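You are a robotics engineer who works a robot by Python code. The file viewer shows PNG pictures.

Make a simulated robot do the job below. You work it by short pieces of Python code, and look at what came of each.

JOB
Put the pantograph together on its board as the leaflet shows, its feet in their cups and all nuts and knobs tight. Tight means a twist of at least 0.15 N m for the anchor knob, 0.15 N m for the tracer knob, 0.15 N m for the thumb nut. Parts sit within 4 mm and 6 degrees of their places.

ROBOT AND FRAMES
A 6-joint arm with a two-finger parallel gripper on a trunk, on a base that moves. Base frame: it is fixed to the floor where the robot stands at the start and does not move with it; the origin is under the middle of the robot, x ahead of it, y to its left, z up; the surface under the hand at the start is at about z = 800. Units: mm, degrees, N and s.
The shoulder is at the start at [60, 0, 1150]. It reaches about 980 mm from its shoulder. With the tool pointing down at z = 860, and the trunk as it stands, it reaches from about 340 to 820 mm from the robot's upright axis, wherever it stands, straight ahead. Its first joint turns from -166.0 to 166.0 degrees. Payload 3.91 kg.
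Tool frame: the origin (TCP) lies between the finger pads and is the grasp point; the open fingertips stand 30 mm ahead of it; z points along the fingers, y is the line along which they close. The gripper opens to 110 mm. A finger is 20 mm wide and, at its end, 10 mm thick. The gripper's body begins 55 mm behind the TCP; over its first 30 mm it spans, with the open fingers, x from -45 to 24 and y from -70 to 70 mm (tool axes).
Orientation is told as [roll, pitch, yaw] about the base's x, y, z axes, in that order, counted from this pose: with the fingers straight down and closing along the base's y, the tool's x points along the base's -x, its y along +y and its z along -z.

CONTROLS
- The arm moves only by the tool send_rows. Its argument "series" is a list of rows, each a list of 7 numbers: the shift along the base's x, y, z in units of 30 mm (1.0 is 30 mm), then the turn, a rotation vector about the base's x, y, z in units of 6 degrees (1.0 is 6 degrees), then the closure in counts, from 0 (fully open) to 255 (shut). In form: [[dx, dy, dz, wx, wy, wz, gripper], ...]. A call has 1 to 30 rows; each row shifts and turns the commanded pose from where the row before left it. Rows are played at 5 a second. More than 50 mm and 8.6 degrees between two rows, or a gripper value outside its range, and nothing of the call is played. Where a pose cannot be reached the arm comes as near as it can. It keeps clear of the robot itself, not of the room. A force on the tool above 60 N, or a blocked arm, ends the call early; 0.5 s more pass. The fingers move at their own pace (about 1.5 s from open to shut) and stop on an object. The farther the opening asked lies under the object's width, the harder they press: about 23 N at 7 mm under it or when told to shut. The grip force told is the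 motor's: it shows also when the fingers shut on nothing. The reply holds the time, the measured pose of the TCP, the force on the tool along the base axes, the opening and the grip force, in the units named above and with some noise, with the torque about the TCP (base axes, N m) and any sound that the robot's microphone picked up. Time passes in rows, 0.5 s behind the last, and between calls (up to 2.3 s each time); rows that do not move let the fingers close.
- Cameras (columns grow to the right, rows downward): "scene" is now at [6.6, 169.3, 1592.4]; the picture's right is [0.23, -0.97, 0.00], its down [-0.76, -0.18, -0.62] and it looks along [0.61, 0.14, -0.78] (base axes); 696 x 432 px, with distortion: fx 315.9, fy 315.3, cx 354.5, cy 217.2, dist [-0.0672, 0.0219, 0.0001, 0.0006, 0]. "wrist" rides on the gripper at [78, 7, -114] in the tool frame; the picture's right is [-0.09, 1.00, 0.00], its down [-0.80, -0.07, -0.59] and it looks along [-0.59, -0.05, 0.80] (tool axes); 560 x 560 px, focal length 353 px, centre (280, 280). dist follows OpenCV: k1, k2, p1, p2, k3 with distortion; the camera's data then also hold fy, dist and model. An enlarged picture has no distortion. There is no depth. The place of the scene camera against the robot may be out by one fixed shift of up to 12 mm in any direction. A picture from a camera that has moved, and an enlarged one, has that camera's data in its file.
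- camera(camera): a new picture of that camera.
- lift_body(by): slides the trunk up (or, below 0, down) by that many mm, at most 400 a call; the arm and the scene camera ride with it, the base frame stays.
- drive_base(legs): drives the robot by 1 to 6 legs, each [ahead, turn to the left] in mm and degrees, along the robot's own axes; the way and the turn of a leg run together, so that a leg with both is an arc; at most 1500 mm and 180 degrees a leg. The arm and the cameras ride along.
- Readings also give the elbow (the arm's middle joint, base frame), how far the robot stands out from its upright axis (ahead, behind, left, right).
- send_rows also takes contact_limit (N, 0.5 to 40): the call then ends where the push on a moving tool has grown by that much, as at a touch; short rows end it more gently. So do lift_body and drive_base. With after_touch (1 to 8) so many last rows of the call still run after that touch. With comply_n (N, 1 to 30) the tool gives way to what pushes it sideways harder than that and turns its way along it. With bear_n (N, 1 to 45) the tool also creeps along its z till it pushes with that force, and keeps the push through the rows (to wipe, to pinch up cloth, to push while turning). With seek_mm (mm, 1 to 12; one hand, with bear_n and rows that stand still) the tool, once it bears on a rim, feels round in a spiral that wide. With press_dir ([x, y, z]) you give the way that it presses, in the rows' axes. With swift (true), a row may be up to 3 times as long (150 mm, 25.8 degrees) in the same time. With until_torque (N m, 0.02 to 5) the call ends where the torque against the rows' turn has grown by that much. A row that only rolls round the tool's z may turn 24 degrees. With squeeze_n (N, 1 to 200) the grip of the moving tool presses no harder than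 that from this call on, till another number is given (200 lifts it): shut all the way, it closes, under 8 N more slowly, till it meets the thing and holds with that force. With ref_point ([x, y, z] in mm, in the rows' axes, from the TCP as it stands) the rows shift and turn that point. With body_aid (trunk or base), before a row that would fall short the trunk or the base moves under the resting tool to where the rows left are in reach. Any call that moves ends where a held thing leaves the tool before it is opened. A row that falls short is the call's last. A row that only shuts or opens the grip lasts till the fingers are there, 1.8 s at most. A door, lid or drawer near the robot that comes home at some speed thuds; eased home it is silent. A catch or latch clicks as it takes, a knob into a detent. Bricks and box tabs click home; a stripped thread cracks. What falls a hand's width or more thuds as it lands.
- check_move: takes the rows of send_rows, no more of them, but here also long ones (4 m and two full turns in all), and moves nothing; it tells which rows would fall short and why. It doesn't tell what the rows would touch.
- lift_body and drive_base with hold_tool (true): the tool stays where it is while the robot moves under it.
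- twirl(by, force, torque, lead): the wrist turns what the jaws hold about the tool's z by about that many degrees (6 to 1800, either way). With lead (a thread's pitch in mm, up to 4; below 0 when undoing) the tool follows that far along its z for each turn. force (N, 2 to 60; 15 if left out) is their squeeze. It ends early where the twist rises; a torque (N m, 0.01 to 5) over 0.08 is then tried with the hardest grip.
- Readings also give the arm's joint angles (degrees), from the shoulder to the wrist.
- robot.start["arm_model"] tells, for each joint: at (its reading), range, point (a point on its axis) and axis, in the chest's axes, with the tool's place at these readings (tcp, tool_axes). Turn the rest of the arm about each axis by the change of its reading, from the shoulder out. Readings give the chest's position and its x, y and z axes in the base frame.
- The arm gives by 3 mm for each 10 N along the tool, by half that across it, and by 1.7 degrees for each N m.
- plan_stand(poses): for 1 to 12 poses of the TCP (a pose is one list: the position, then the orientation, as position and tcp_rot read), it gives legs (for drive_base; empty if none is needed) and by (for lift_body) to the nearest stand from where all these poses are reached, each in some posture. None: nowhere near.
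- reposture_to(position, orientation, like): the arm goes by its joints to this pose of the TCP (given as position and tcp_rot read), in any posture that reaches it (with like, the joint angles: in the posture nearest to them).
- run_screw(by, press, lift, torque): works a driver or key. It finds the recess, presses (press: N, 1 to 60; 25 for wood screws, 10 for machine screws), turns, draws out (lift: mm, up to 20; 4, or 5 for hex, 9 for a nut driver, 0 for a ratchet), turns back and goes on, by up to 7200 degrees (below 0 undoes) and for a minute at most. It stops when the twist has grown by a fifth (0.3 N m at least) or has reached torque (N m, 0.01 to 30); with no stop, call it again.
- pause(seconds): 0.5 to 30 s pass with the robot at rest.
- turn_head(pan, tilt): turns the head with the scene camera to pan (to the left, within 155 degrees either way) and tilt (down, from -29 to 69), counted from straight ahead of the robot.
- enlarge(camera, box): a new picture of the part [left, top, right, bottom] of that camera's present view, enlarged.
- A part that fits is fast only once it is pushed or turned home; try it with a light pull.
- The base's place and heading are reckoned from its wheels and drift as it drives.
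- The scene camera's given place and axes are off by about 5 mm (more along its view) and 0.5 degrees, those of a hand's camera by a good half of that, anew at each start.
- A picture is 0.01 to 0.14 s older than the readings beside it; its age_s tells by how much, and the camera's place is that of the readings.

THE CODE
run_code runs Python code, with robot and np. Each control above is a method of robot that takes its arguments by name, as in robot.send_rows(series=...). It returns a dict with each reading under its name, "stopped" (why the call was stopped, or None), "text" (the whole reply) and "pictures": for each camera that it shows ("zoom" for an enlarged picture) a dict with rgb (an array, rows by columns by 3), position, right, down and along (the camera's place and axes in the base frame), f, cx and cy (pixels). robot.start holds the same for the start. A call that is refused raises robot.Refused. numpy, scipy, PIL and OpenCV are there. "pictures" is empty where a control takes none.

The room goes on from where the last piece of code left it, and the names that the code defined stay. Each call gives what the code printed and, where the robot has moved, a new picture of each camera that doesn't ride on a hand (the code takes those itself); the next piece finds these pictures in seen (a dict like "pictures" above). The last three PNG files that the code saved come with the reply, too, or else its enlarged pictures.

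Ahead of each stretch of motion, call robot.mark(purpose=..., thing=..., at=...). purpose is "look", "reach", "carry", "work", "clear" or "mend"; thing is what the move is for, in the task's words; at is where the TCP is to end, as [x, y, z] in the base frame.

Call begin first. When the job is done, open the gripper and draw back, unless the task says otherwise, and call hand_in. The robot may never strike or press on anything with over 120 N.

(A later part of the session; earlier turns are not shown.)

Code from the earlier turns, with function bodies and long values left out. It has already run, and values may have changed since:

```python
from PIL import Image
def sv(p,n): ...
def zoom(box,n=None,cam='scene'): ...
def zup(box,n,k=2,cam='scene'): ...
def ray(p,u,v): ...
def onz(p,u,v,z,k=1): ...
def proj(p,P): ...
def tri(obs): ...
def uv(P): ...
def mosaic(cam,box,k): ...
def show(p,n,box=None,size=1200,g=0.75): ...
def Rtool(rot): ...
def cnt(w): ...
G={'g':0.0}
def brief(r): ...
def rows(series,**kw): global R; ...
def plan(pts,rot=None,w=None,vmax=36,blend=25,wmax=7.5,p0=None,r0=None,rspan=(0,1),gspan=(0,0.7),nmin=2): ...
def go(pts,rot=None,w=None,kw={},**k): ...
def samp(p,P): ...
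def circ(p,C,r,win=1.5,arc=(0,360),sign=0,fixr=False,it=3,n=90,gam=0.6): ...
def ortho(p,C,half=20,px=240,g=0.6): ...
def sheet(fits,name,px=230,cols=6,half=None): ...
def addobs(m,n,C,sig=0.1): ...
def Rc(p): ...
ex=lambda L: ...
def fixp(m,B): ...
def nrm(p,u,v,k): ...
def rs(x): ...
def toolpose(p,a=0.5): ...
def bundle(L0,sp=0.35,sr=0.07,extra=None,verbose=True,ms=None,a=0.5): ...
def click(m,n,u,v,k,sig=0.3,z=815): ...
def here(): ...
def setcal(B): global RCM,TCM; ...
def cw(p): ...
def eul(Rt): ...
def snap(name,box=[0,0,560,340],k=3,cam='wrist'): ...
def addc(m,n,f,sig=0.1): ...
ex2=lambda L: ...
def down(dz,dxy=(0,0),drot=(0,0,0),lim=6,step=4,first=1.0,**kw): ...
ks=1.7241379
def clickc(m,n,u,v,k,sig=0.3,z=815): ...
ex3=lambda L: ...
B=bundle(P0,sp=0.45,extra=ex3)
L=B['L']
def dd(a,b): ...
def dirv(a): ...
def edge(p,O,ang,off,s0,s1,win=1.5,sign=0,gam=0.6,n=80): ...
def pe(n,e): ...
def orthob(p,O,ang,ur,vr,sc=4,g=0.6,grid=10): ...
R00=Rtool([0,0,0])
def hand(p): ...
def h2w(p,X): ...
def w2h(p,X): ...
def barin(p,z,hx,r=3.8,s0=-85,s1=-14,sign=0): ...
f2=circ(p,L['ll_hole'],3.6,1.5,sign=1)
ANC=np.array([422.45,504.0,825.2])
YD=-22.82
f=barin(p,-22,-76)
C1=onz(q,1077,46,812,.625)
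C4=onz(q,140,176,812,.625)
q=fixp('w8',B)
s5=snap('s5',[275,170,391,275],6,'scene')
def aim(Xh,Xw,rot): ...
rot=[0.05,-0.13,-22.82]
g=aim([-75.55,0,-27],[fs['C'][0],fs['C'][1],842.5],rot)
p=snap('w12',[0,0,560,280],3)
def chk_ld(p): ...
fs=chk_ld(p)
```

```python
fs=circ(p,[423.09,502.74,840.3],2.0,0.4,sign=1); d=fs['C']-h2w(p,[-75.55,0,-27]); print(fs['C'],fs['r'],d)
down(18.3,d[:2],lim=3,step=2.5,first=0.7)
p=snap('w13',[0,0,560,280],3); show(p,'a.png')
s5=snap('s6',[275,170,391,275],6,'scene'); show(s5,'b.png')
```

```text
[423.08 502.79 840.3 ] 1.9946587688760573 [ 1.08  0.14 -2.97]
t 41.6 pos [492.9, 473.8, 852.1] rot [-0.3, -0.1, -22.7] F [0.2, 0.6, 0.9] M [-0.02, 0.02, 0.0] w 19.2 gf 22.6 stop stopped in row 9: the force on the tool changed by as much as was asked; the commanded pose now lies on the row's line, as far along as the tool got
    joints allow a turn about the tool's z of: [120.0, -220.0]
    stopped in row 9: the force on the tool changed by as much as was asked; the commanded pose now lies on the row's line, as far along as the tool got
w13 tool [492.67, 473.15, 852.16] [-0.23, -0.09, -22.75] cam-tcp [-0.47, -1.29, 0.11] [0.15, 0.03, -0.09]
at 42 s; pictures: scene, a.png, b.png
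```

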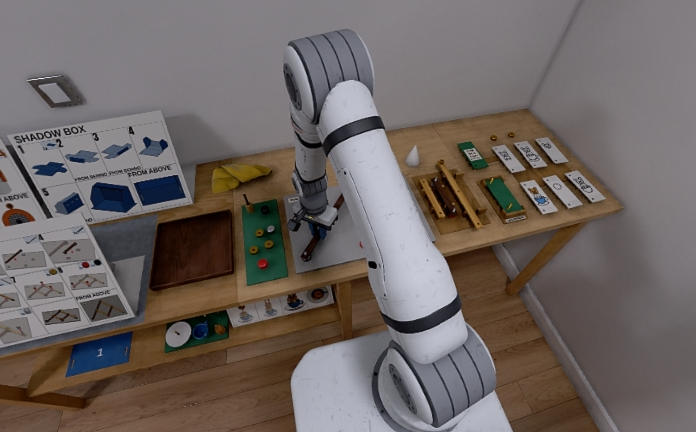

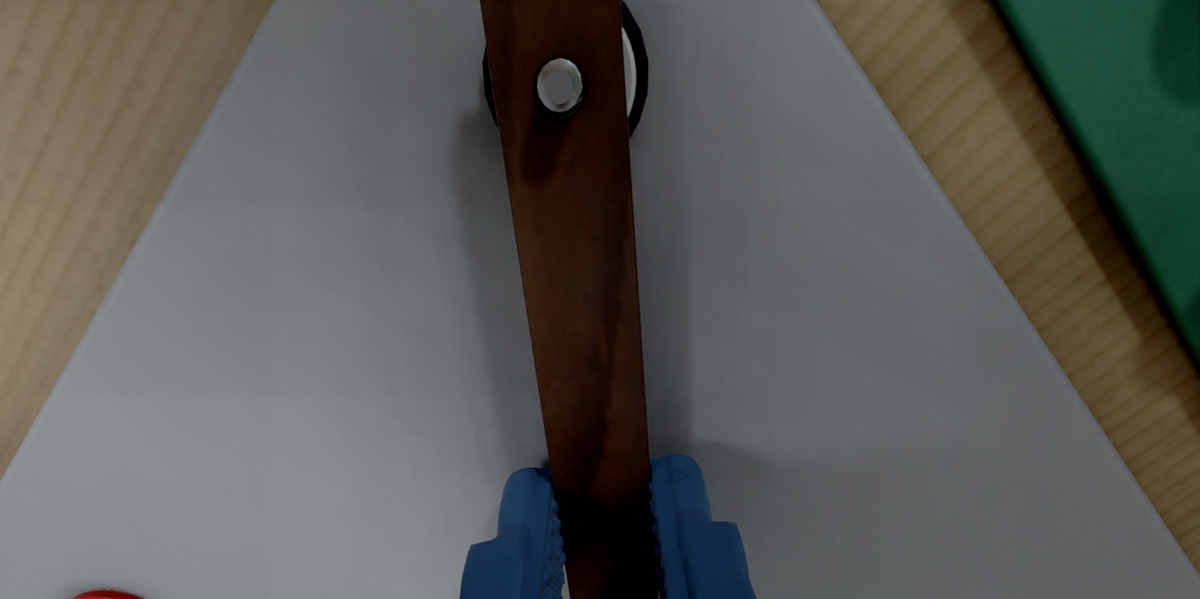

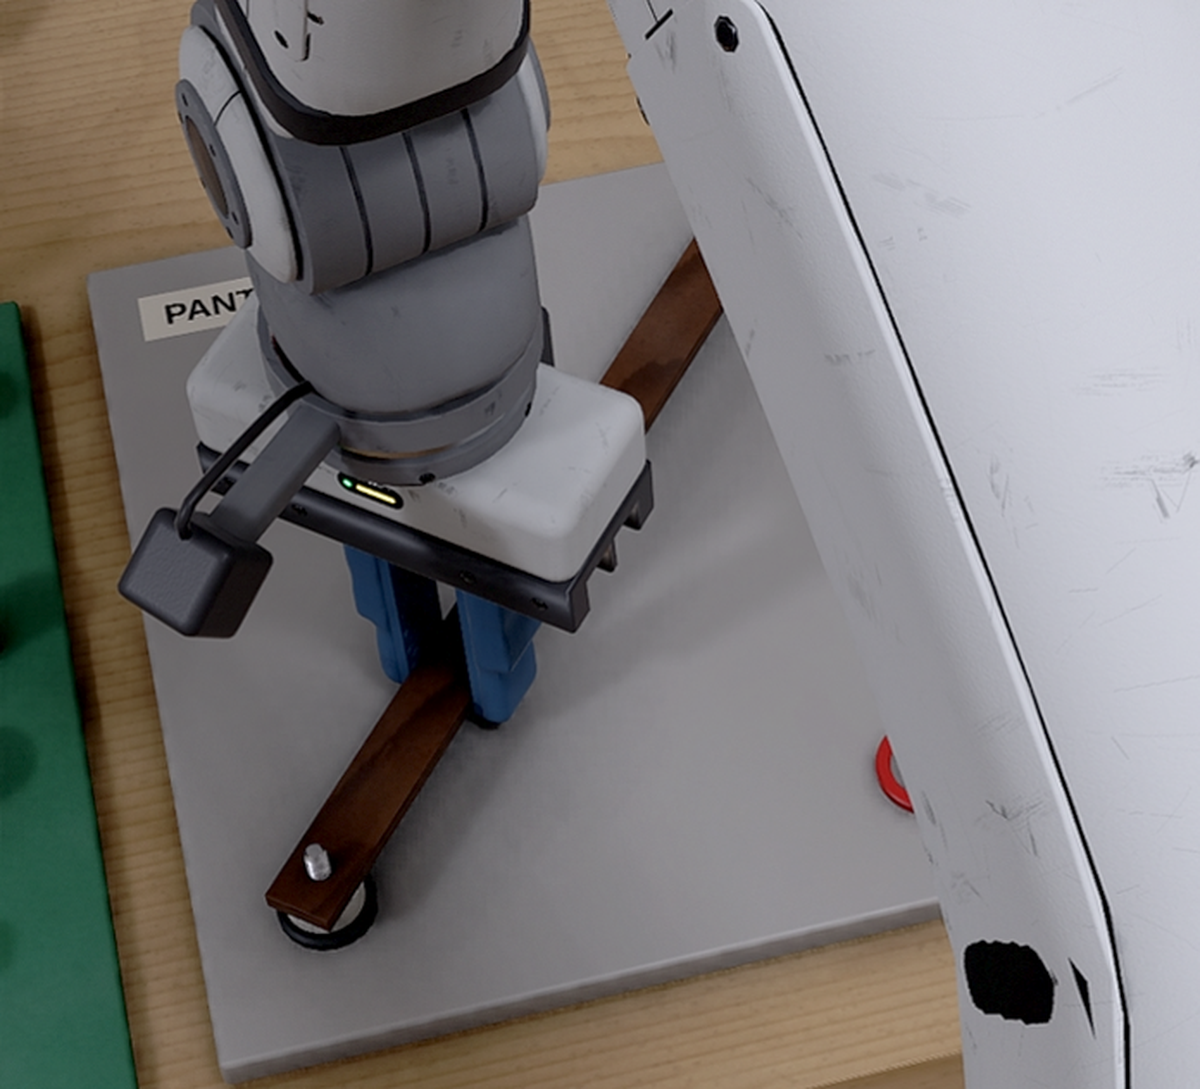

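```python
G['rot']=np.array([0.08,0.03,-22.92])
def mv(pts,rot=None,w=None,pre=[],post=[],kw={},**k):
    t,e=here(); p0=t+(Rtool(G['rot'])-Rtool(e))@[0,0,205]
    if pre: G['g']=pre[-1][6]
    s=plan(pts,rot,w,p0=p0,r0=G['rot'],**k); s=pre+s+post; assert len(s)<=30,len(s)
    r=rows(s,**kw)
    if rot is not None: G['rot']=np.array(rot,float)
    return r
def still(w=None,c=None): return [[0,0,0,0,0,0,cnt(w) if c is None else c]]
g=L['sd_nt']+67.5*dirv(18.15); g[2]=854.5
robot.mark(purpose='clear',thing='long dark bar',at=[492.7,473.5,925])
rows(still(30))
robot.mark(purpose='reach',thing='short dark bar',at=g.tolist())
mv([[492.7,473.5,925],[g[0],g[1],925],g+[0,0,30]],[0,0,18.1],rspan=(0.12,0.85),blend=30)
p=snap('w14',[0,0,560,340],3); print(show(p,'a.png'))
s7=snap('s7',[275,170,391,275],6,'scene'); print(show(s7,'b.png'))
```

```text
t 42.4 pos [493.1, 474.0, 851.8] rot [0.0, 0.0, -22.8] F [0.9, -0.4, -0.3] M [-0.01, 0.0, 0.01] w 30.3 gf 0.0 stop None
    mean force: [-0.48, -0.09, 0.61]
    joints allow a turn about the tool's z of: [120.0, -220.0]
t 46.1 pos [653.6, 87.3, 885.1] rot [-0.1, 0.2, 18.1] F [0.0, 0.7, -1.0] M [0.02, -0.01, 0.03] w 30.3 gf 0.1 stop None
    joints allow a turn about the tool's z of: [200.0, -140.0]
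w14 tool [653.38, 86.94, 885.26] [-0.15, 0.14, 18.06] cam-tcp [-0.43, -0.72, 0.32] [-0.09, -0.12, -0.07]
0.7155635062611807
1.7241379310344827
at 46 s; pictures: scene, a.png, b.png
```

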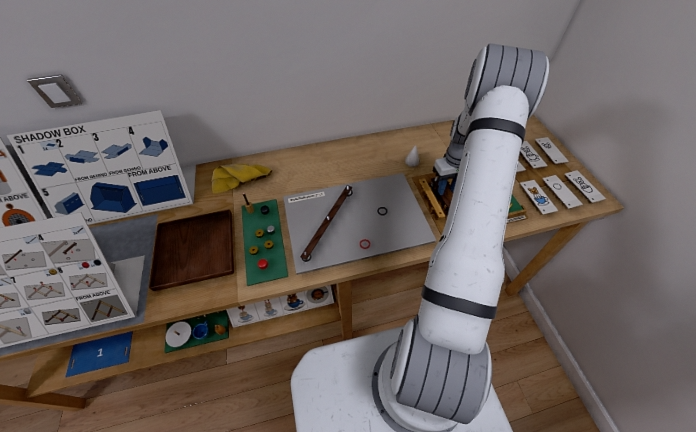

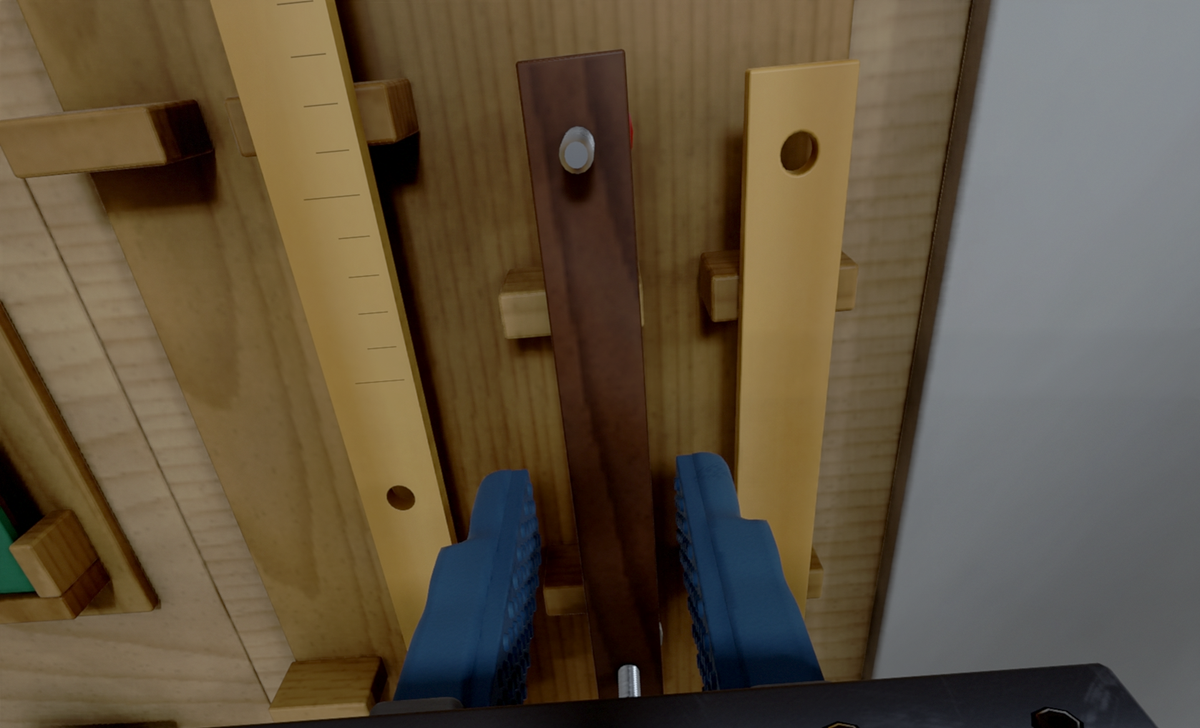

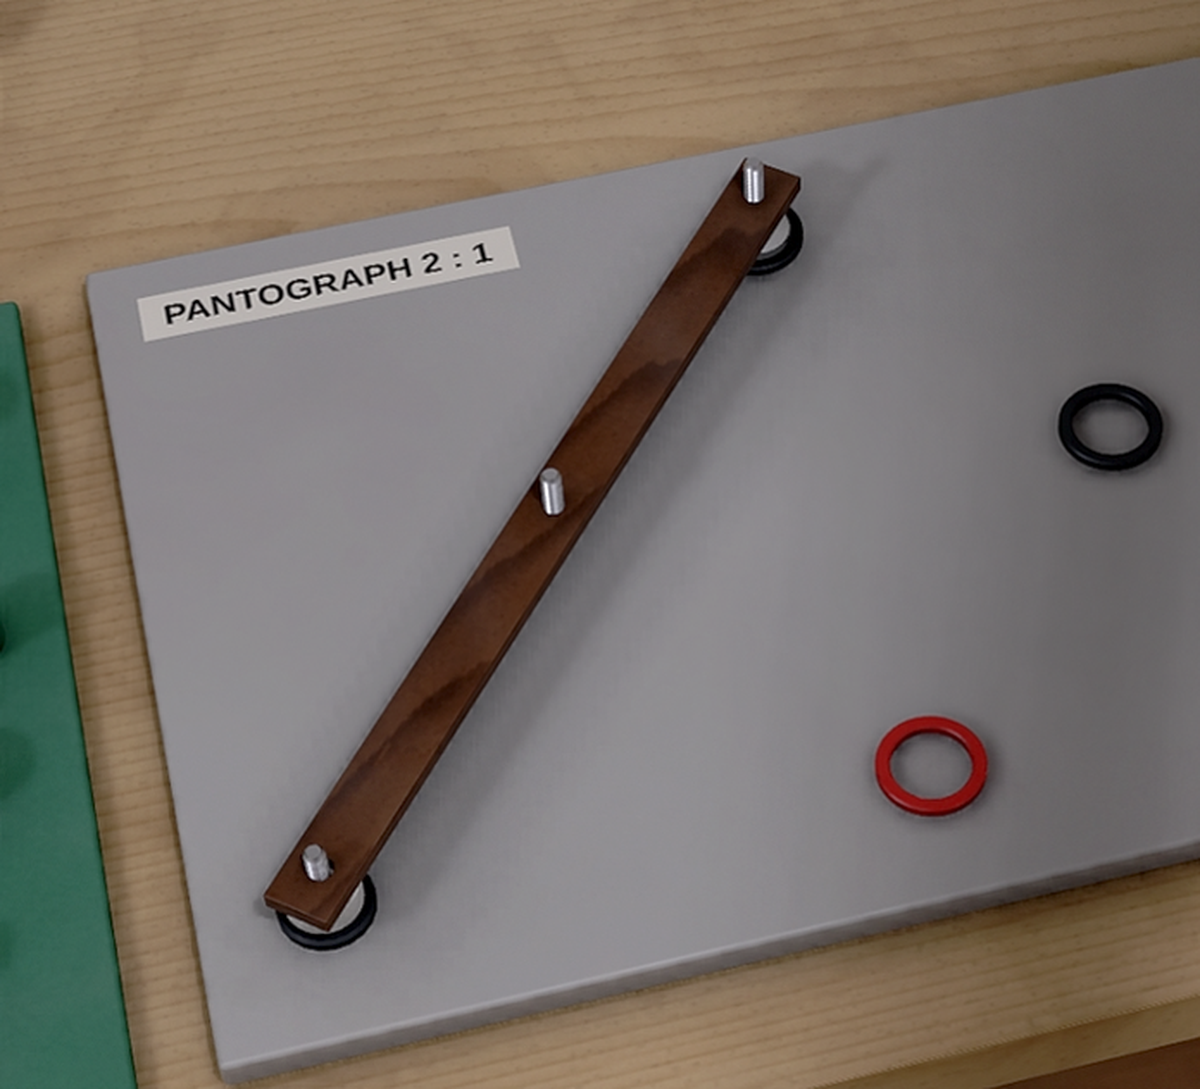

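```python
k3=0.7155635
for z in (830.2,):
    pe('ld L',edge(s7,[422.45,504,z],-22.82,10,20,255,2)); print(onz(s7,752,163,845.4,ks),onz(s7,550,475,845.4,ks),onz(s7,313,852,840.3,ks))
f=circ(p,onz(p,576,155,848.4,k3),2.0,0.5); print('stud',f['C'],f['r'])
O=f['C']*[1,1,0]+[0,0,833.3]; a=edge(p,O,18.15,-10,-8,130); b=edge(p,O,18.15,10,-8,130); pe('R',a); pe('L',b)
f1=circ(p,L['sl_n'],3.6,1.5,sign=1); f2=circ(p,L['ll_mid'],3.6,1.5,sign=1); print(f1['C'],f1['r'],f2['C'],f2['r'])
addc('w14','sd_nt',f,0.05); addc('w14','sl_n',f1,0.08); addc('w14','ll_mid',f2,0.08)
sheet({'s':f,'a':f1,'b':f2},'a.png')
g=O+67.5*dirv((a['ang']+b['ang'])/2); g[2]=854.5; print(g, g-p['t'])
```

```text
ld L 10.25 -22.858 0.056 70
[673.16 399.5  845.4 ] [548.98 451.55 845.4 ] [423.7  504.46 840.3 ]
stud [590.83  67.44 848.4 ] 2.031828278438303
R -9.92 17.979 0.037 72
L 10.01 17.981 0.047 60
[582.75 109.19 833.47] 3.621534198369777 [674.98  39.27 833.38] 3.4761563542057066
[655.03  88.27 854.5 ] [  1.65   1.33 -30.76]
at 46 s; pictures: a.png
```

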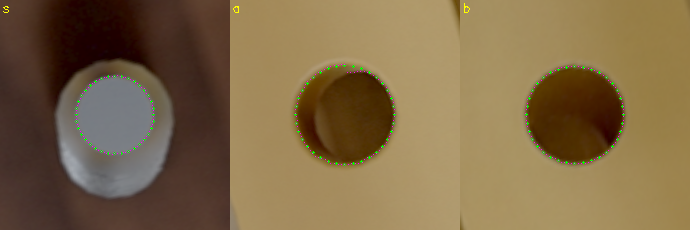

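```python
def rel(d,post=[],vmax=20,kw={}):
    d=np.array(d,float); pts=[[d[0],d[1],d[2]*0.4],d] if abs(d[2])>8 else [d]
    return rows(plan(pts,None,None,p0=[0,0,0],vmax=vmax)+post,**kw)
rel(g-p['t'],post=still(c=255))
p=snap('w15',[140,0,420,280],4)
zb=833.3-p['t'][2]; h=hand(p)
f=circ(h,[-67.5,0,zb+15.1],2.0,1.5,sign=-1); print(zb,f['C'],f['r'],f['err']); pe('R',edge(h,[0,0,zb],0,-10,-75,-14,1)); pe('L',edge(h,[0,0,zb],0,10,-75,-14,1))
sheet({'s':f},'a.png')
RED=np.array([473.6,338.3,815.0]); g=RED+67.5*dirv(YD); g[2]=862
robot.mark(purpose='carry',thing='short dark bar',at=[g[0],g[1],851.5])
mv([[p['t'][0],p['t'][1],905],[g[0],g[1],905],g],[0,0,YD],rspan=(0.15,0.85),vmax=30,blend=25)
p=snap('w16',[0,0,560,340],3); print(show(p,'b.png'))
```

```text
t 47.9 pos [655.4, 90.1, 853.2] rot [-0.1, 0.2, 18.1] F [0.4, -0.2, 0.2] M [-0.03, 0.0, -0.02] w 19.0 gf 22.7 stop None
    joints allow a turn about the tool's z of: [200.0, -140.0]
w15 tool [655.48, 89.07, 853.29] [-0.17, 0.19, 18.11] cam-tcp [0.16, -2.06, 0.17] [-0.14, -0.01, 0.02]
-19.985135905170864 [-68.82   0.05  -4.89] 3.1203409902430663 0.06521270411064495
R -9.83 0.062 0.01 76
L 9.95 0.029 0.023 71
t 51.1 pos [534.1, 311.9, 862.3] rot [0.0, -0.1, -22.8] F [0.1, -0.1, -1.0] M [-0.01, -0.01, 0.01] w 19.0 gf 22.9 stop None
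    joints allow a turn about the tool's z of: [140.0, -200.0]
w16 tool [535.16, 311.88, 862.36] [0.01, -0.13, -22.8] cam-tcp [2.12, -0.04, 0.11] [0.02, -0.06, 0.01]
0.7155635062611807
at 51 s; pictures: scene, a.png, b.png
```

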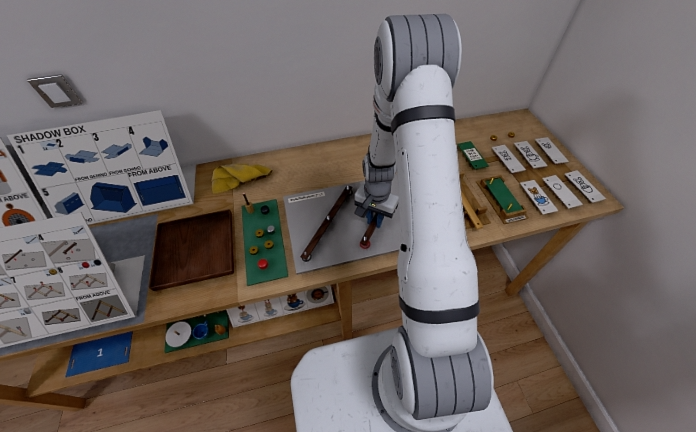

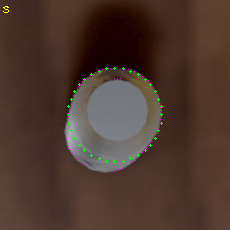

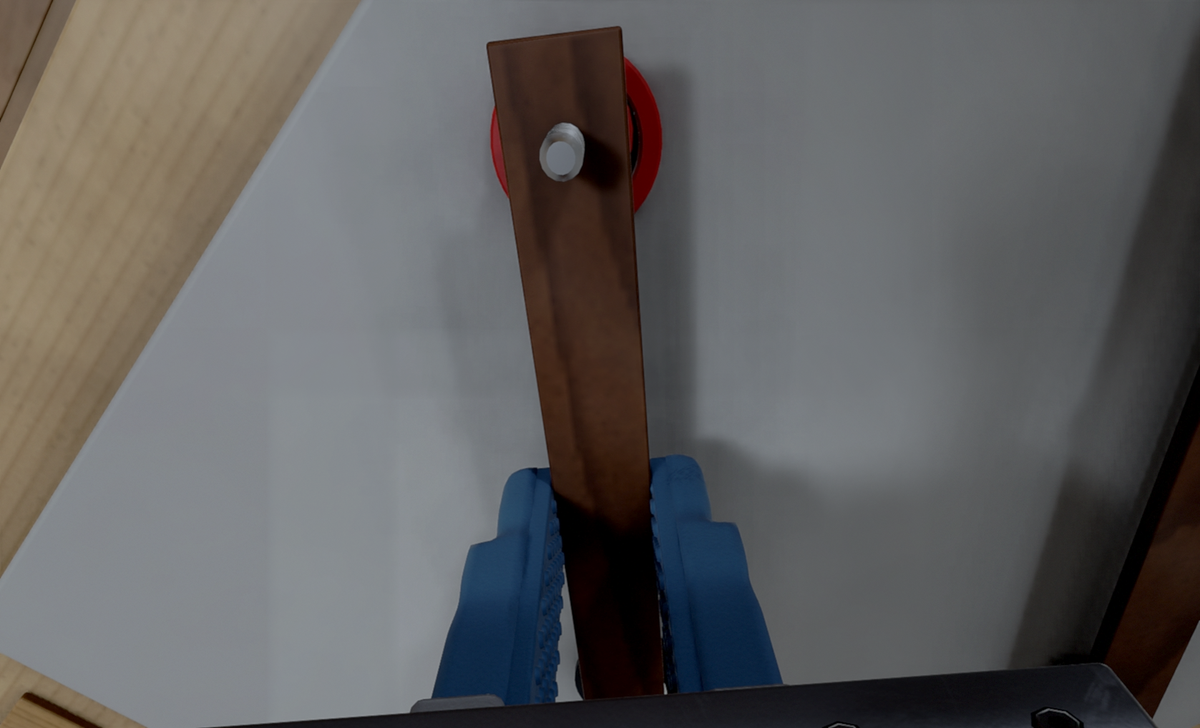

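```python
h=hand(p); zb=-20.6
f=circ(h,onz(h,561,158,zb+15,k3),2.0,0.4); print('stud',f['C'],f['r'],f['err'])
fc=circ(p,RED,16,2.0,arc=[(25,110),(222,272)],fixr=True,sign=1); print('cup',fc['C'],fc['err'])
pe('front',edge(p,C1,-72.83,0,235,400,2))
foot=h2w(p,f['C']*[1,1,0]+[0,0,zb-17]); d=fc['C']-foot; print(foot,d)
sheet({'s':f,'c':fc},'a.png',400)
assert np.linalg.norm(d[:2])<3.5
down(12.3,d[:2],lim=3,step=2.0,first=0.7)
p=snap('w17',[140,0,420,340],4); show(p,'b.png',size=900)
s8=snap('s8',[295,180,411,262],6,'scene'); print(show(s8,'c.png'))
fc=circ(p,RED,16,2.0,arc=[(25,110),(222,272)],fixr=True,sign=1); print(fc['C']-h2w(p,f['C']*[1,1,0]+[0,0,zb-17]))
```

```text
stud [-68.41  -0.15  -5.6 ] 2.0313197181699736 0.00420037466539358
cup [474.89 338.17 815.  ] 0.10704942243565352
front 1.08 -72.827 0.002 69
[472.11 338.22 824.6 ] [ 2.77 -0.05 -9.6 ]
t 53.2 pos [537.2, 311.9, 852.3] rot [0.0, -0.1, -22.8] F [-0.9, -0.4, 1.2] M [0.0, 0.09, 0.04] w 19.0 gf 23.5 stop stopped in row 7: the force on the tool changed by as much as was asked; the commanded pose now lies on the row's line, as far along as the tool got
    joints allow a turn about the tool's z of: [140.0, -200.0]
    stopped in row 7: the force on the tool changed by as much as was asked; the commanded pose now lies on the row's line, as far along as the tool got
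w17 tool [537.78, 311.62, 852.19] [-0.01, -0.15, -22.8] cam-tcp [1.16, -0.56, -0.23] [-0.02, -0.1, 0.0]
1.7241379310344827
[-0.18  0.41  0.59]
at 53 s; pictures: scene, a.png, b.png, c.png
```

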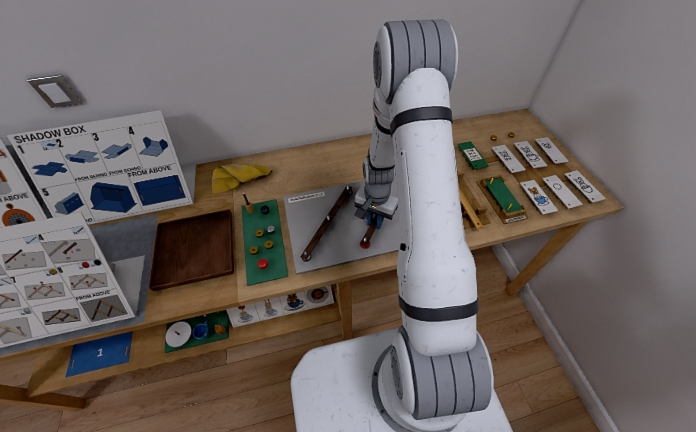

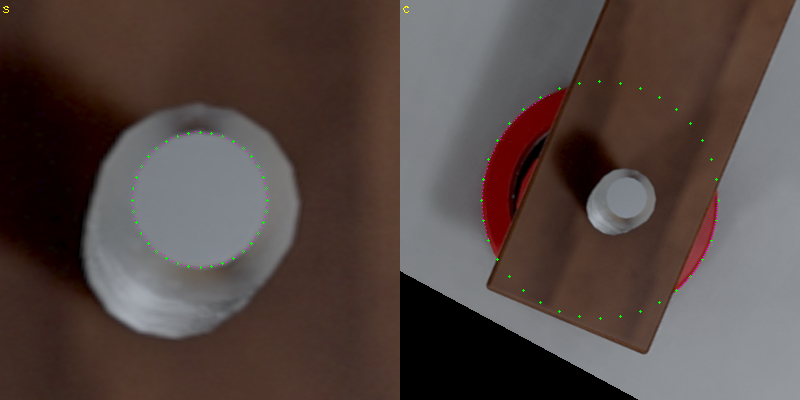

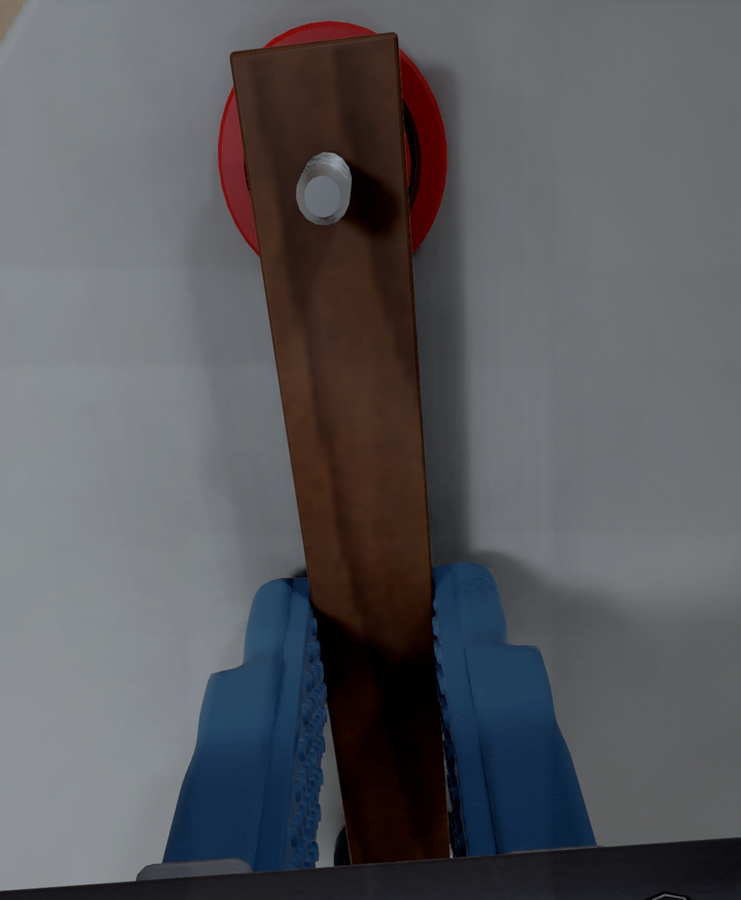

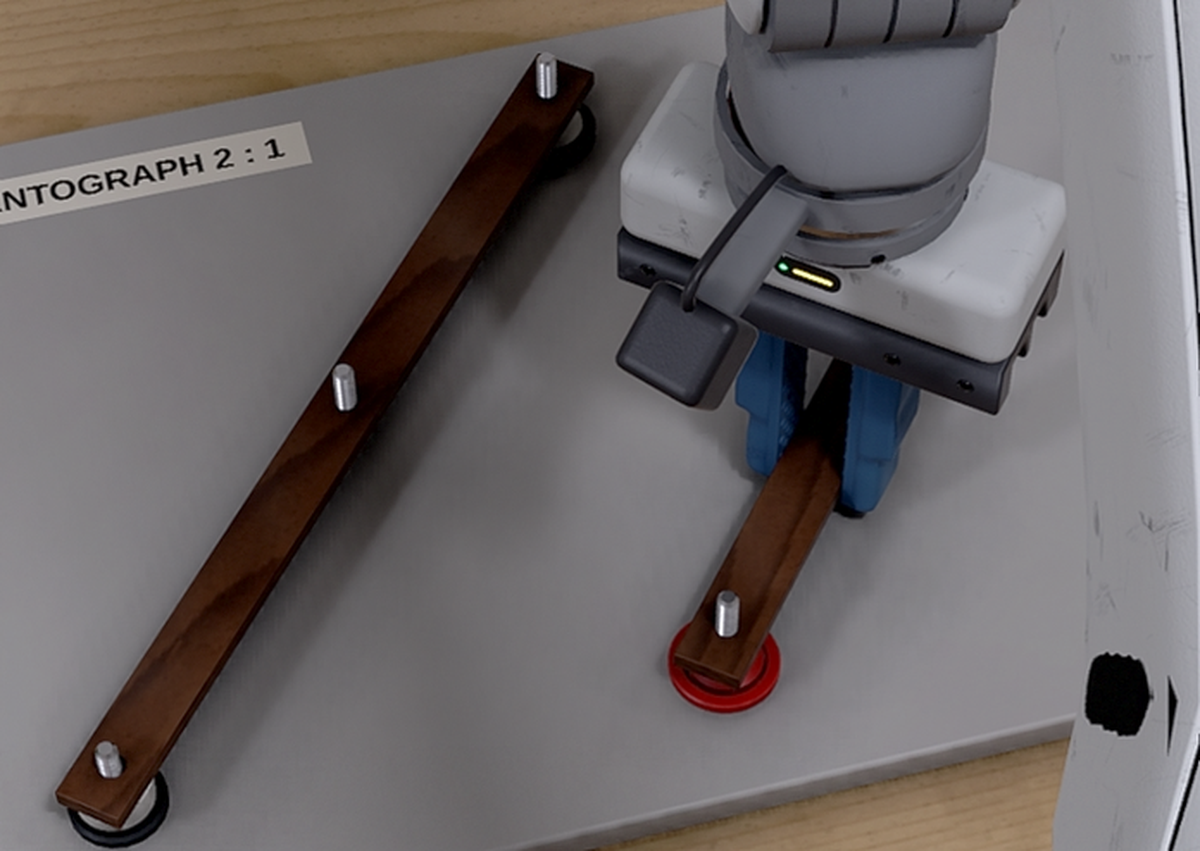

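```python
q=snap('w17b',[215,5,308,98],6); show(q,'a.png',size=900,g=0.5)
show(s8,'b.png',[370,330,470,430],800,0.5)
fc=circ(q,fc['C'],16,1.0,arc=[(20,140),(160,285)],sign=1); print(fc['C'],fc['r'],fc['err'])
print('foot centre',h2w(p,f['C']*[1,1,0]+[0,0,zb-17]))
for nm,c in dict(red=(726,597),mid=(342,371),end=(546,58),anc=(105,749)).items():
    o,d_=ray(s8,c[0]/ks,c[1]/ks); x={'red':473.7,'mid':546.9,'end':671.3,'anc':422.45}[nm]; print(nm,o+d_*(x-o[0])/d_[0])
pe('sd L',edge(s8,[473.7,338.0,830.2],-22.8,10,-10,50,2)); pe('ld L',edge(s8,[422.45,504,830.2],-22.82,10,20,255,2))
pe('R',edge(hand(p),[0,0,zb],0,-10,-75,-14,1)); pe('L',edge(hand(p),[0,0,zb],0,10,-75,-14,1))
```

```text
w17b tool [537.78, 311.62, 852.19] [-0.01, -0.15, -22.8] cam-tcp [1.16, -0.56, -0.23] [-0.02, -0.1, 0.0]
[474.57 338.36 815.  ] 15.980961408083429 0.013287392217784522
foot centre [474.74 337.95 814.41]
red [473.7  338.68 848.22]
mid [546.9  451.19 848.13]
end [671.3  398.85 847.67]
anc [422.45 503.97 842.19]
sd L 10.16 -22.495 0.074 61
ld L 10.2 -22.893 0.084 64
R -9.89 0.104 0.012 74
L 9.95 0.024 0.025 62
at 53 s; pictures: a.png, b.png
```

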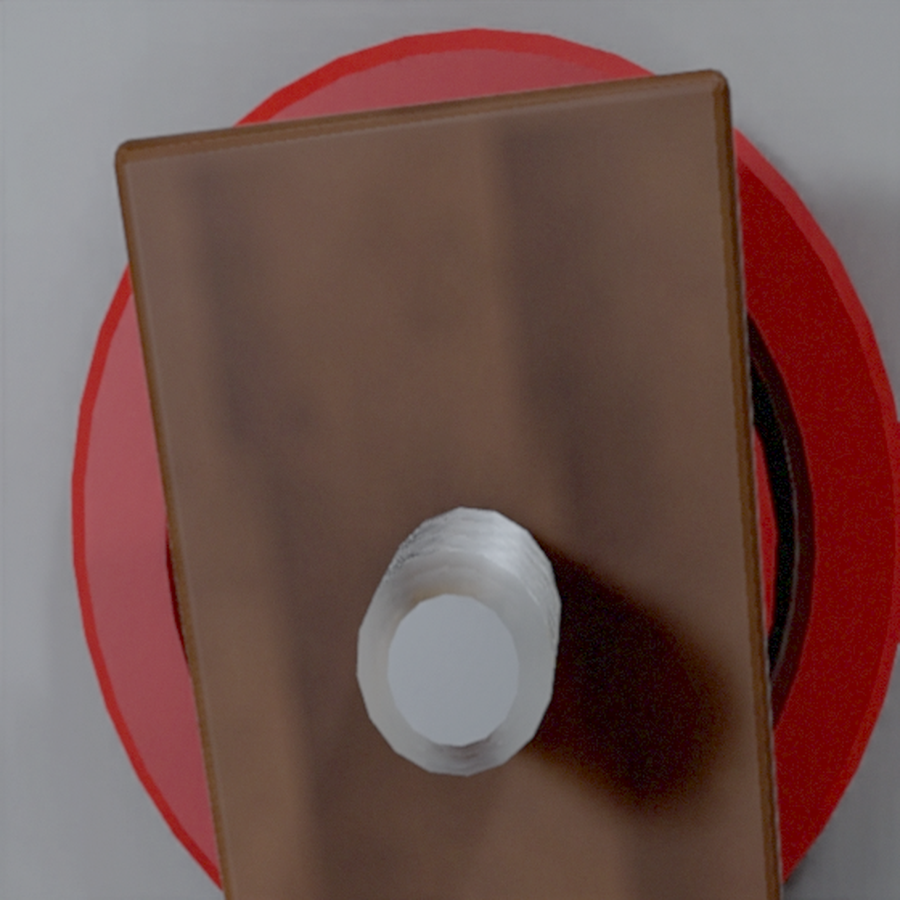

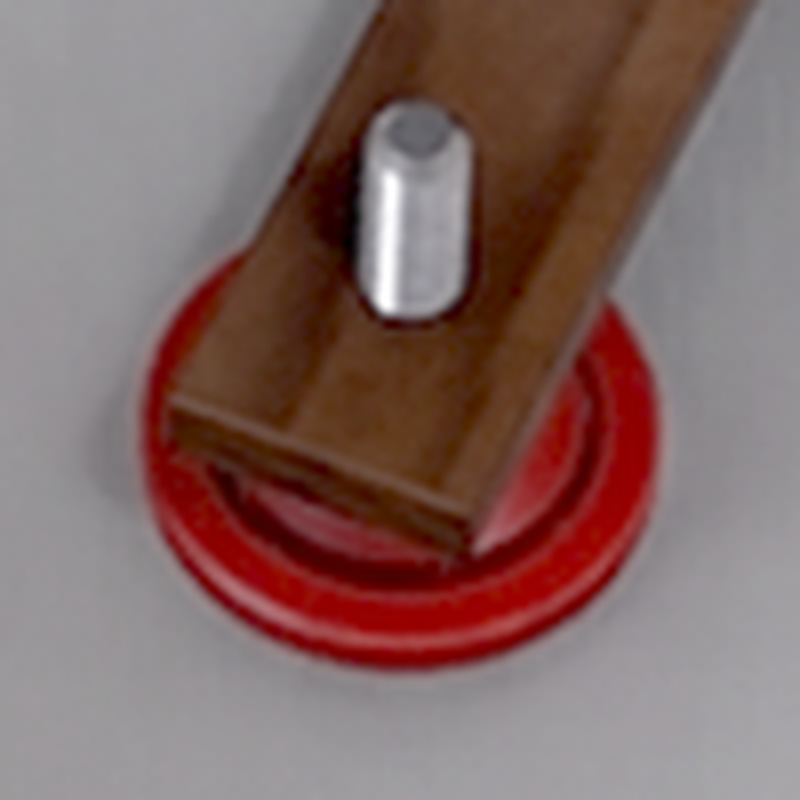

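```python
g=L['sl_n']+67.5*dirv(17.2); g[2]=855
t_=p['t']
robot.mark(purpose='clear',thing='short dark bar',at=[t_[0],t_[1],910])
rows(still(30))
robot.mark(purpose='reach',thing='short light bar',at=g.tolist())
mv([[t_[0],t_[1],912],[g[0],g[1],912],g+[0,0,25]],[0,0,17.2],rspan=(0.2,0.85),vmax=32,blend=25)
p=snap('w18',[140,0,420,340],3)
f1=circ(p,L['sl_n'],3.6,1.8,sign=1); print(f1['C'],f1['r'],f1['err'])
a=edge(p,f1['C'],17.2,-10,-8,125); b=edge(p,f1['C'],17.2,10,-8,125); pe('R',a); pe('L',b)
g=f1['C']+67.5*dirv(17.2); g[2]=855.5; print(g-p['t'])
s9=snap('s9',[295,180,411,262],6,'scene'); print(show(s9,'b.png')); show(p,'a.png',size=900)
```

```text
t 54.0 pos [537.3, 311.9, 852.0] rot [0.0, -0.1, -22.8] F [-0.2, 0.4, 0.0] M [0.03, 0.01, 0.03] w 29.7 gf 0.0 stop None
    mean force: [0.32, 0.06, 0.23]
    joints allow a turn about the tool's z of: [140.0, -200.0]
t 56.9 pos [646.2, 128.9, 879.8] rot [0.1, -0.4, 17.2] F [0.1, 0.3, 0.5] M [0.01, -0.04, 0.0] w 29.7 gf 0.1 stop None
    joints allow a turn about the tool's z of: [200.0, -140.0]
w18 tool [646.26, 127.52, 880.27] [0.04, -0.39, 17.15] cam-tcp [0.12, -2.76, 0.94] [-0.11, 0.01, -0.11]
[582.36 108.51 833.47] 3.3932882081991513 0.07792687136982068
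R -9.84 17.105 0.05 75
L 9.88 17.297 0.019 80
[  0.59   0.95 -24.77]
1.7241379310344827
at 57 s; pictures: scene, b.png, a.png
```

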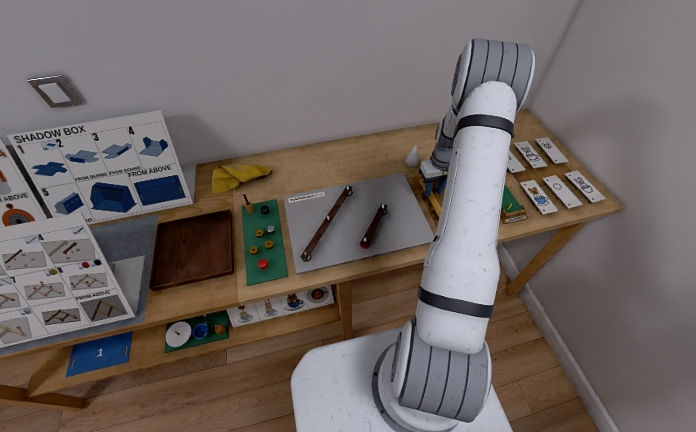

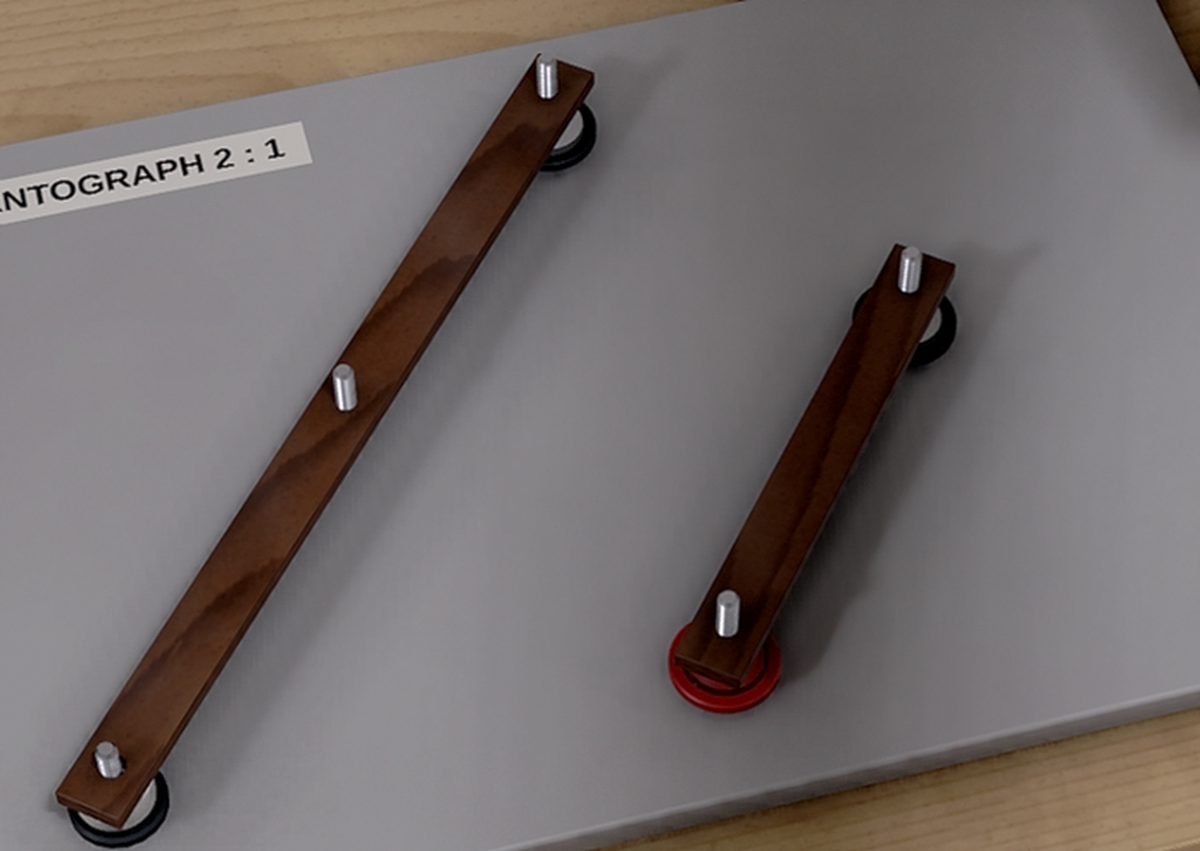

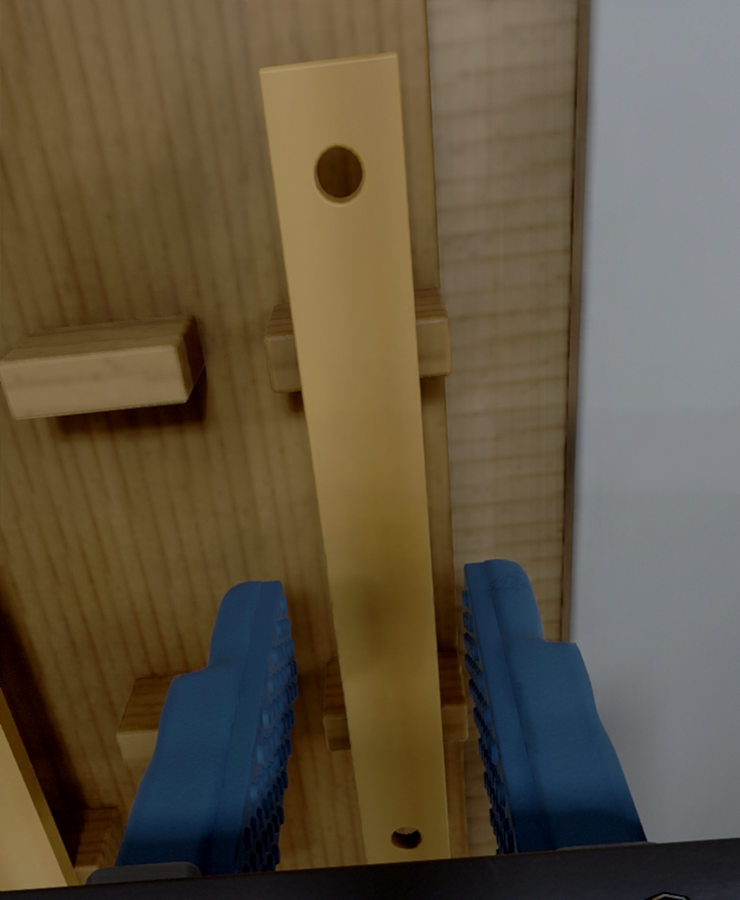

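```python
ft={}; ST={}
for nm,c in dict(red=(726,597),mid=(342,371),end=(546,58),anc=(105,749),right=(913,252)).items():
    z=841.2 if nm=='anc' else 846.6
    ft[nm]=circ(s9,onz(s9,*c,z,ks),2.0,0.8,sign=1,fixr=True); ST[nm]=ft[nm]['C']; print(nm,ST[nm],ft[nm]['err'])
sheet(ft,'a.png')
def dd2(a,b): d=b-a; return round(np.linalg.norm(d[:2]),2),round(np.degrees(np.arctan2(d[1],d[0])),2)
for a,b in [('red','mid'),('right','end'),('red','right'),('mid','end'),('anc','mid')]: print(a,b,dd2(ST[a],ST[b]))
rel(g-p['t'],post=still(c=255))
p=snap('w19',[140,0,420,280],4); ROTG=eul(p['Rt']); zb=833.4-p['t'][2]; f=barin(p,zb,-67.5,3.5,s0=-78,sign=1)
YL=57.2; g=RED+67.5*dirv(YL); g[2]=880
robot.mark(purpose='carry',thing='short light bar',at=[g[0],g[1],858])
mv([[p['t'][0],p['t'][1],912],[g[0],g[1],912],g],[0,0,YL],rspan=(0.15,0.85),vmax=30,blend=25)
p=snap('w20',[0,0,560,340],3); print(show(p,'b.png'))
s10=snap('s10',[285,180,401,262],6,'scene'); print(show(s10,'c.png'))
```

```text
red [475.25 339.59 846.6 ] 0.18964196391705035
mid [547.11 451.02 846.6 ] 0.1600061239135777
end [671.44 398.71 846.6 ] 0.09781809356028082
anc [421.82 504.03 841.2 ] 0.08346490121599603
right [599.86 284.82 846.6 ] 0.15851068450680295
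red mid (np.float64(132.59), np.float64(57.18))
right end (np.float64(134.51), np.float64(57.85))
red right (np.float64(136.12), np.float64(-23.73))
mid end (np.float64(134.88), np.float64(-22.82))
anc mid (np.float64(136.05), np.float64(-22.93))
t 58.5 pos [648.1, 131.0, 854.7] rot [0.1, -0.4, 17.2] F [-0.4, -0.3, -0.4] M [0.0, 0.01, -0.01] w 19.0 gf 22.8 stop None
    joints allow a turn about the tool's z of: [200.0, -140.0]
w19 tool [647.53, 130.31, 854.95] [0.08, -0.38, 17.1] cam-tcp [-1.13, -1.38, 0.5] [-0.05, 0.03, -0.2]
R -9.87 0.007 0.057 80
L 10.04 0.106 0.022 79
width at grip 19.91 at hole 19.794 yaw 0.057 mid 0.087
hole [-67.73  -0.1  -21.55] 3.646 0.044
t 61.8 pos [511.8, 395.8, 879.8] rot [0.1, -0.1, 57.0] F [0.0, 0.7, -0.2] M [0.0, 0.02, 0.01] w 19.0 gf 23.1 stop None
    joints allow a turn about the tool's z of: [210.0, -130.0]
w20 tool [511.28, 395.31, 879.54] [0.05, -0.08, 56.92] cam-tcp [-1.03, -0.98, -0.52] [-0.09, 0.04, -0.16]
0.7155635062611807
1.7241379310344827
at 62 s; pictures: scene, a.png, b.png, c.png
```

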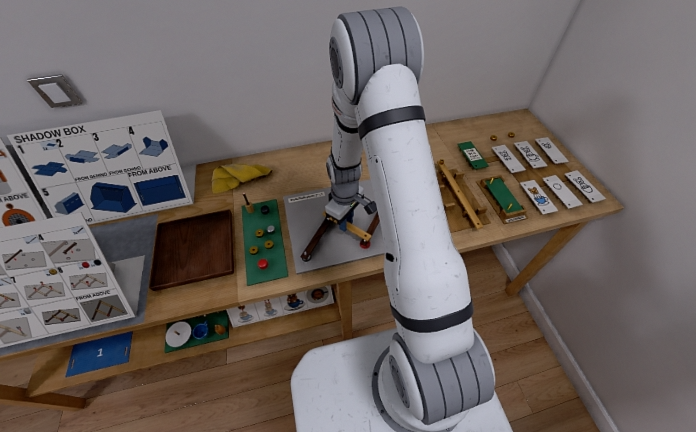

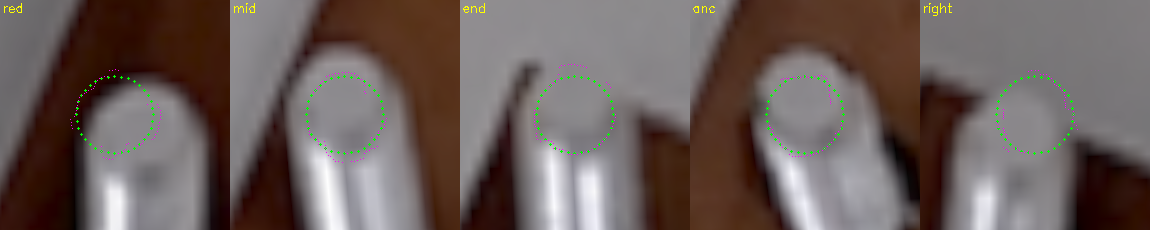

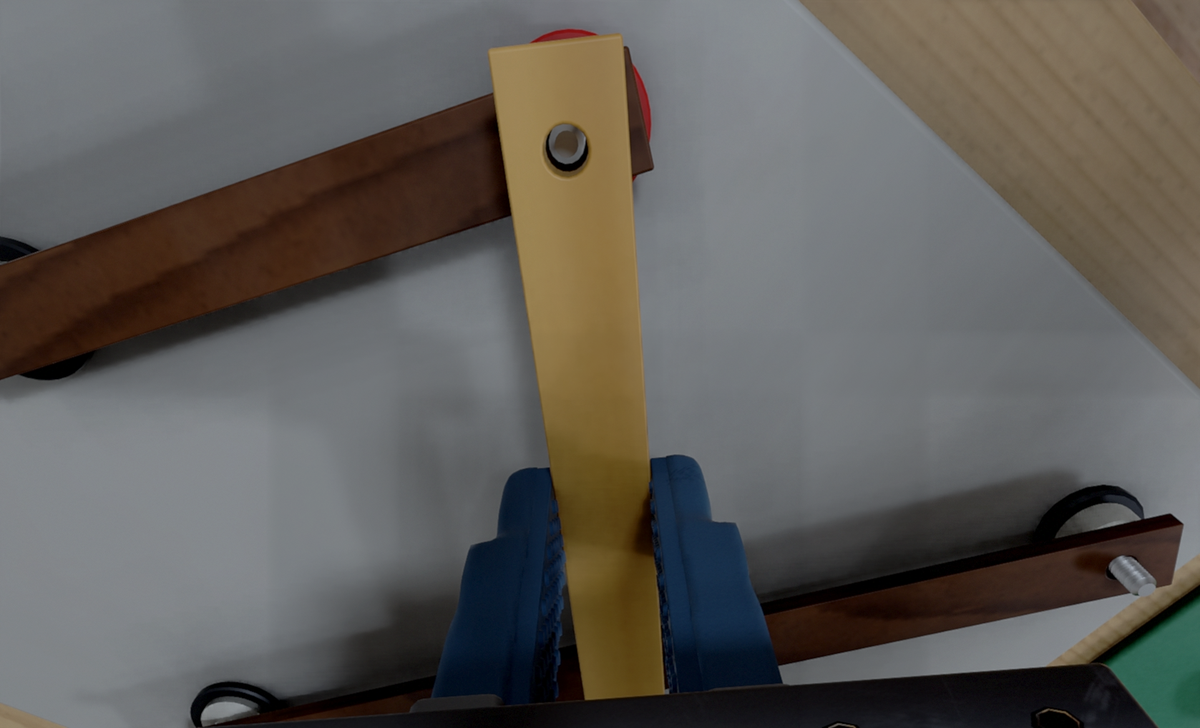

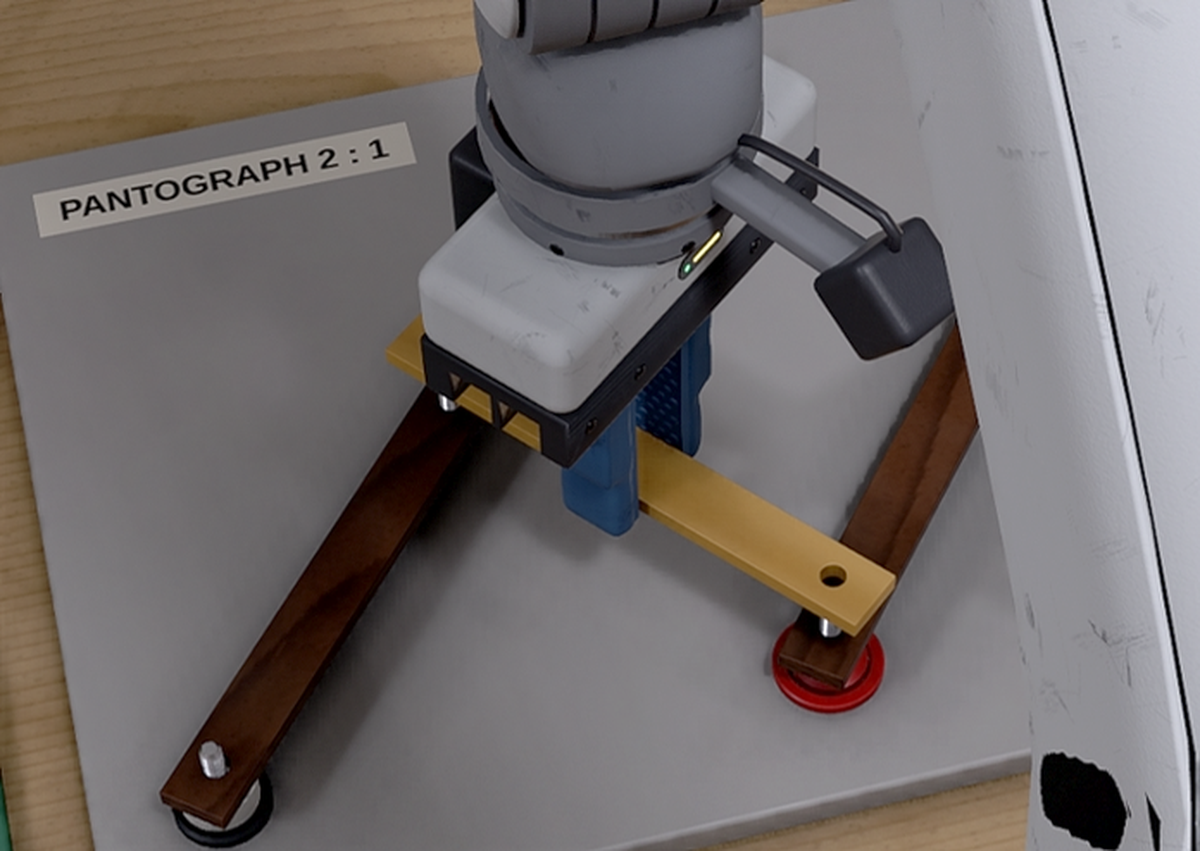

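```python
def chk_sl(p,name='a.png'):
    zd=830.8
    hn=h2w(p,[-67.7,-0.03,zb-5]); hf=h2w(p,[67.3,0.1,zb-5])
    fs=circ(p,FS0,2.0,0.5); print('red stud',fs['C'],round(fs['r'],2),round(fs['err'],3),'hole',hn,'far hole',hf)
    O=np.array([422.45,504,zd]); a=edge(p,O,-22.82,10,-8,90,2); b=edge(p,O,-22.82,-10,-8,90,1.3,sign=1); b2=edge(p,O-[0,0,5],-22.82,-10,20,90,1.5,sign=-1); e=edge(p,O,67.18,14,-8,8,2)
    pe('far',a);pe('near',b);pe('near bottom',b2);pe('end',e)
    O2=np.array([fs['C'][0],fs['C'][1],zd]); pe('sd L',edge(p,O2,-22.8,10,20,110,1.5));pe('sd R',edge(p,O2,-22.8,-10,20,110,1.5))
    pe('front',edge(p,C1,-72.83,0,120,220,2))
    Image.fromarray(np.vstack([orthob(p,O,-22.82,(-25,115),(-25,25),8),orthob(p,O+[0,0,10],-22.82,(-25,115),(-15,15),8)])).save(name); sheet({'s':fs},'b.png',400)
    return fs,hn,hf
FS0=onz(p,566,146,846,k3)
fs,hn,hf=chk_sl(p)
```

```text
red stud [474.73 338.56 846.  ] 1.99 0.008 hole [474.35 338.61 852.9 ] far hole [547.93 451.8  853.08]
far 9.91 -22.905 0.021 75
near -9.61 -22.846 0.029 80
near bottom -9.98 -22.855 0.019 76
end 12.21 67.092 0.017 70
sd L 9.8 -22.769 0.022 67
sd R -10.12 -22.702 0.011 78
front 0.75 -72.775 0.011 47
at 62 s; pictures: a.png, b.png
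```

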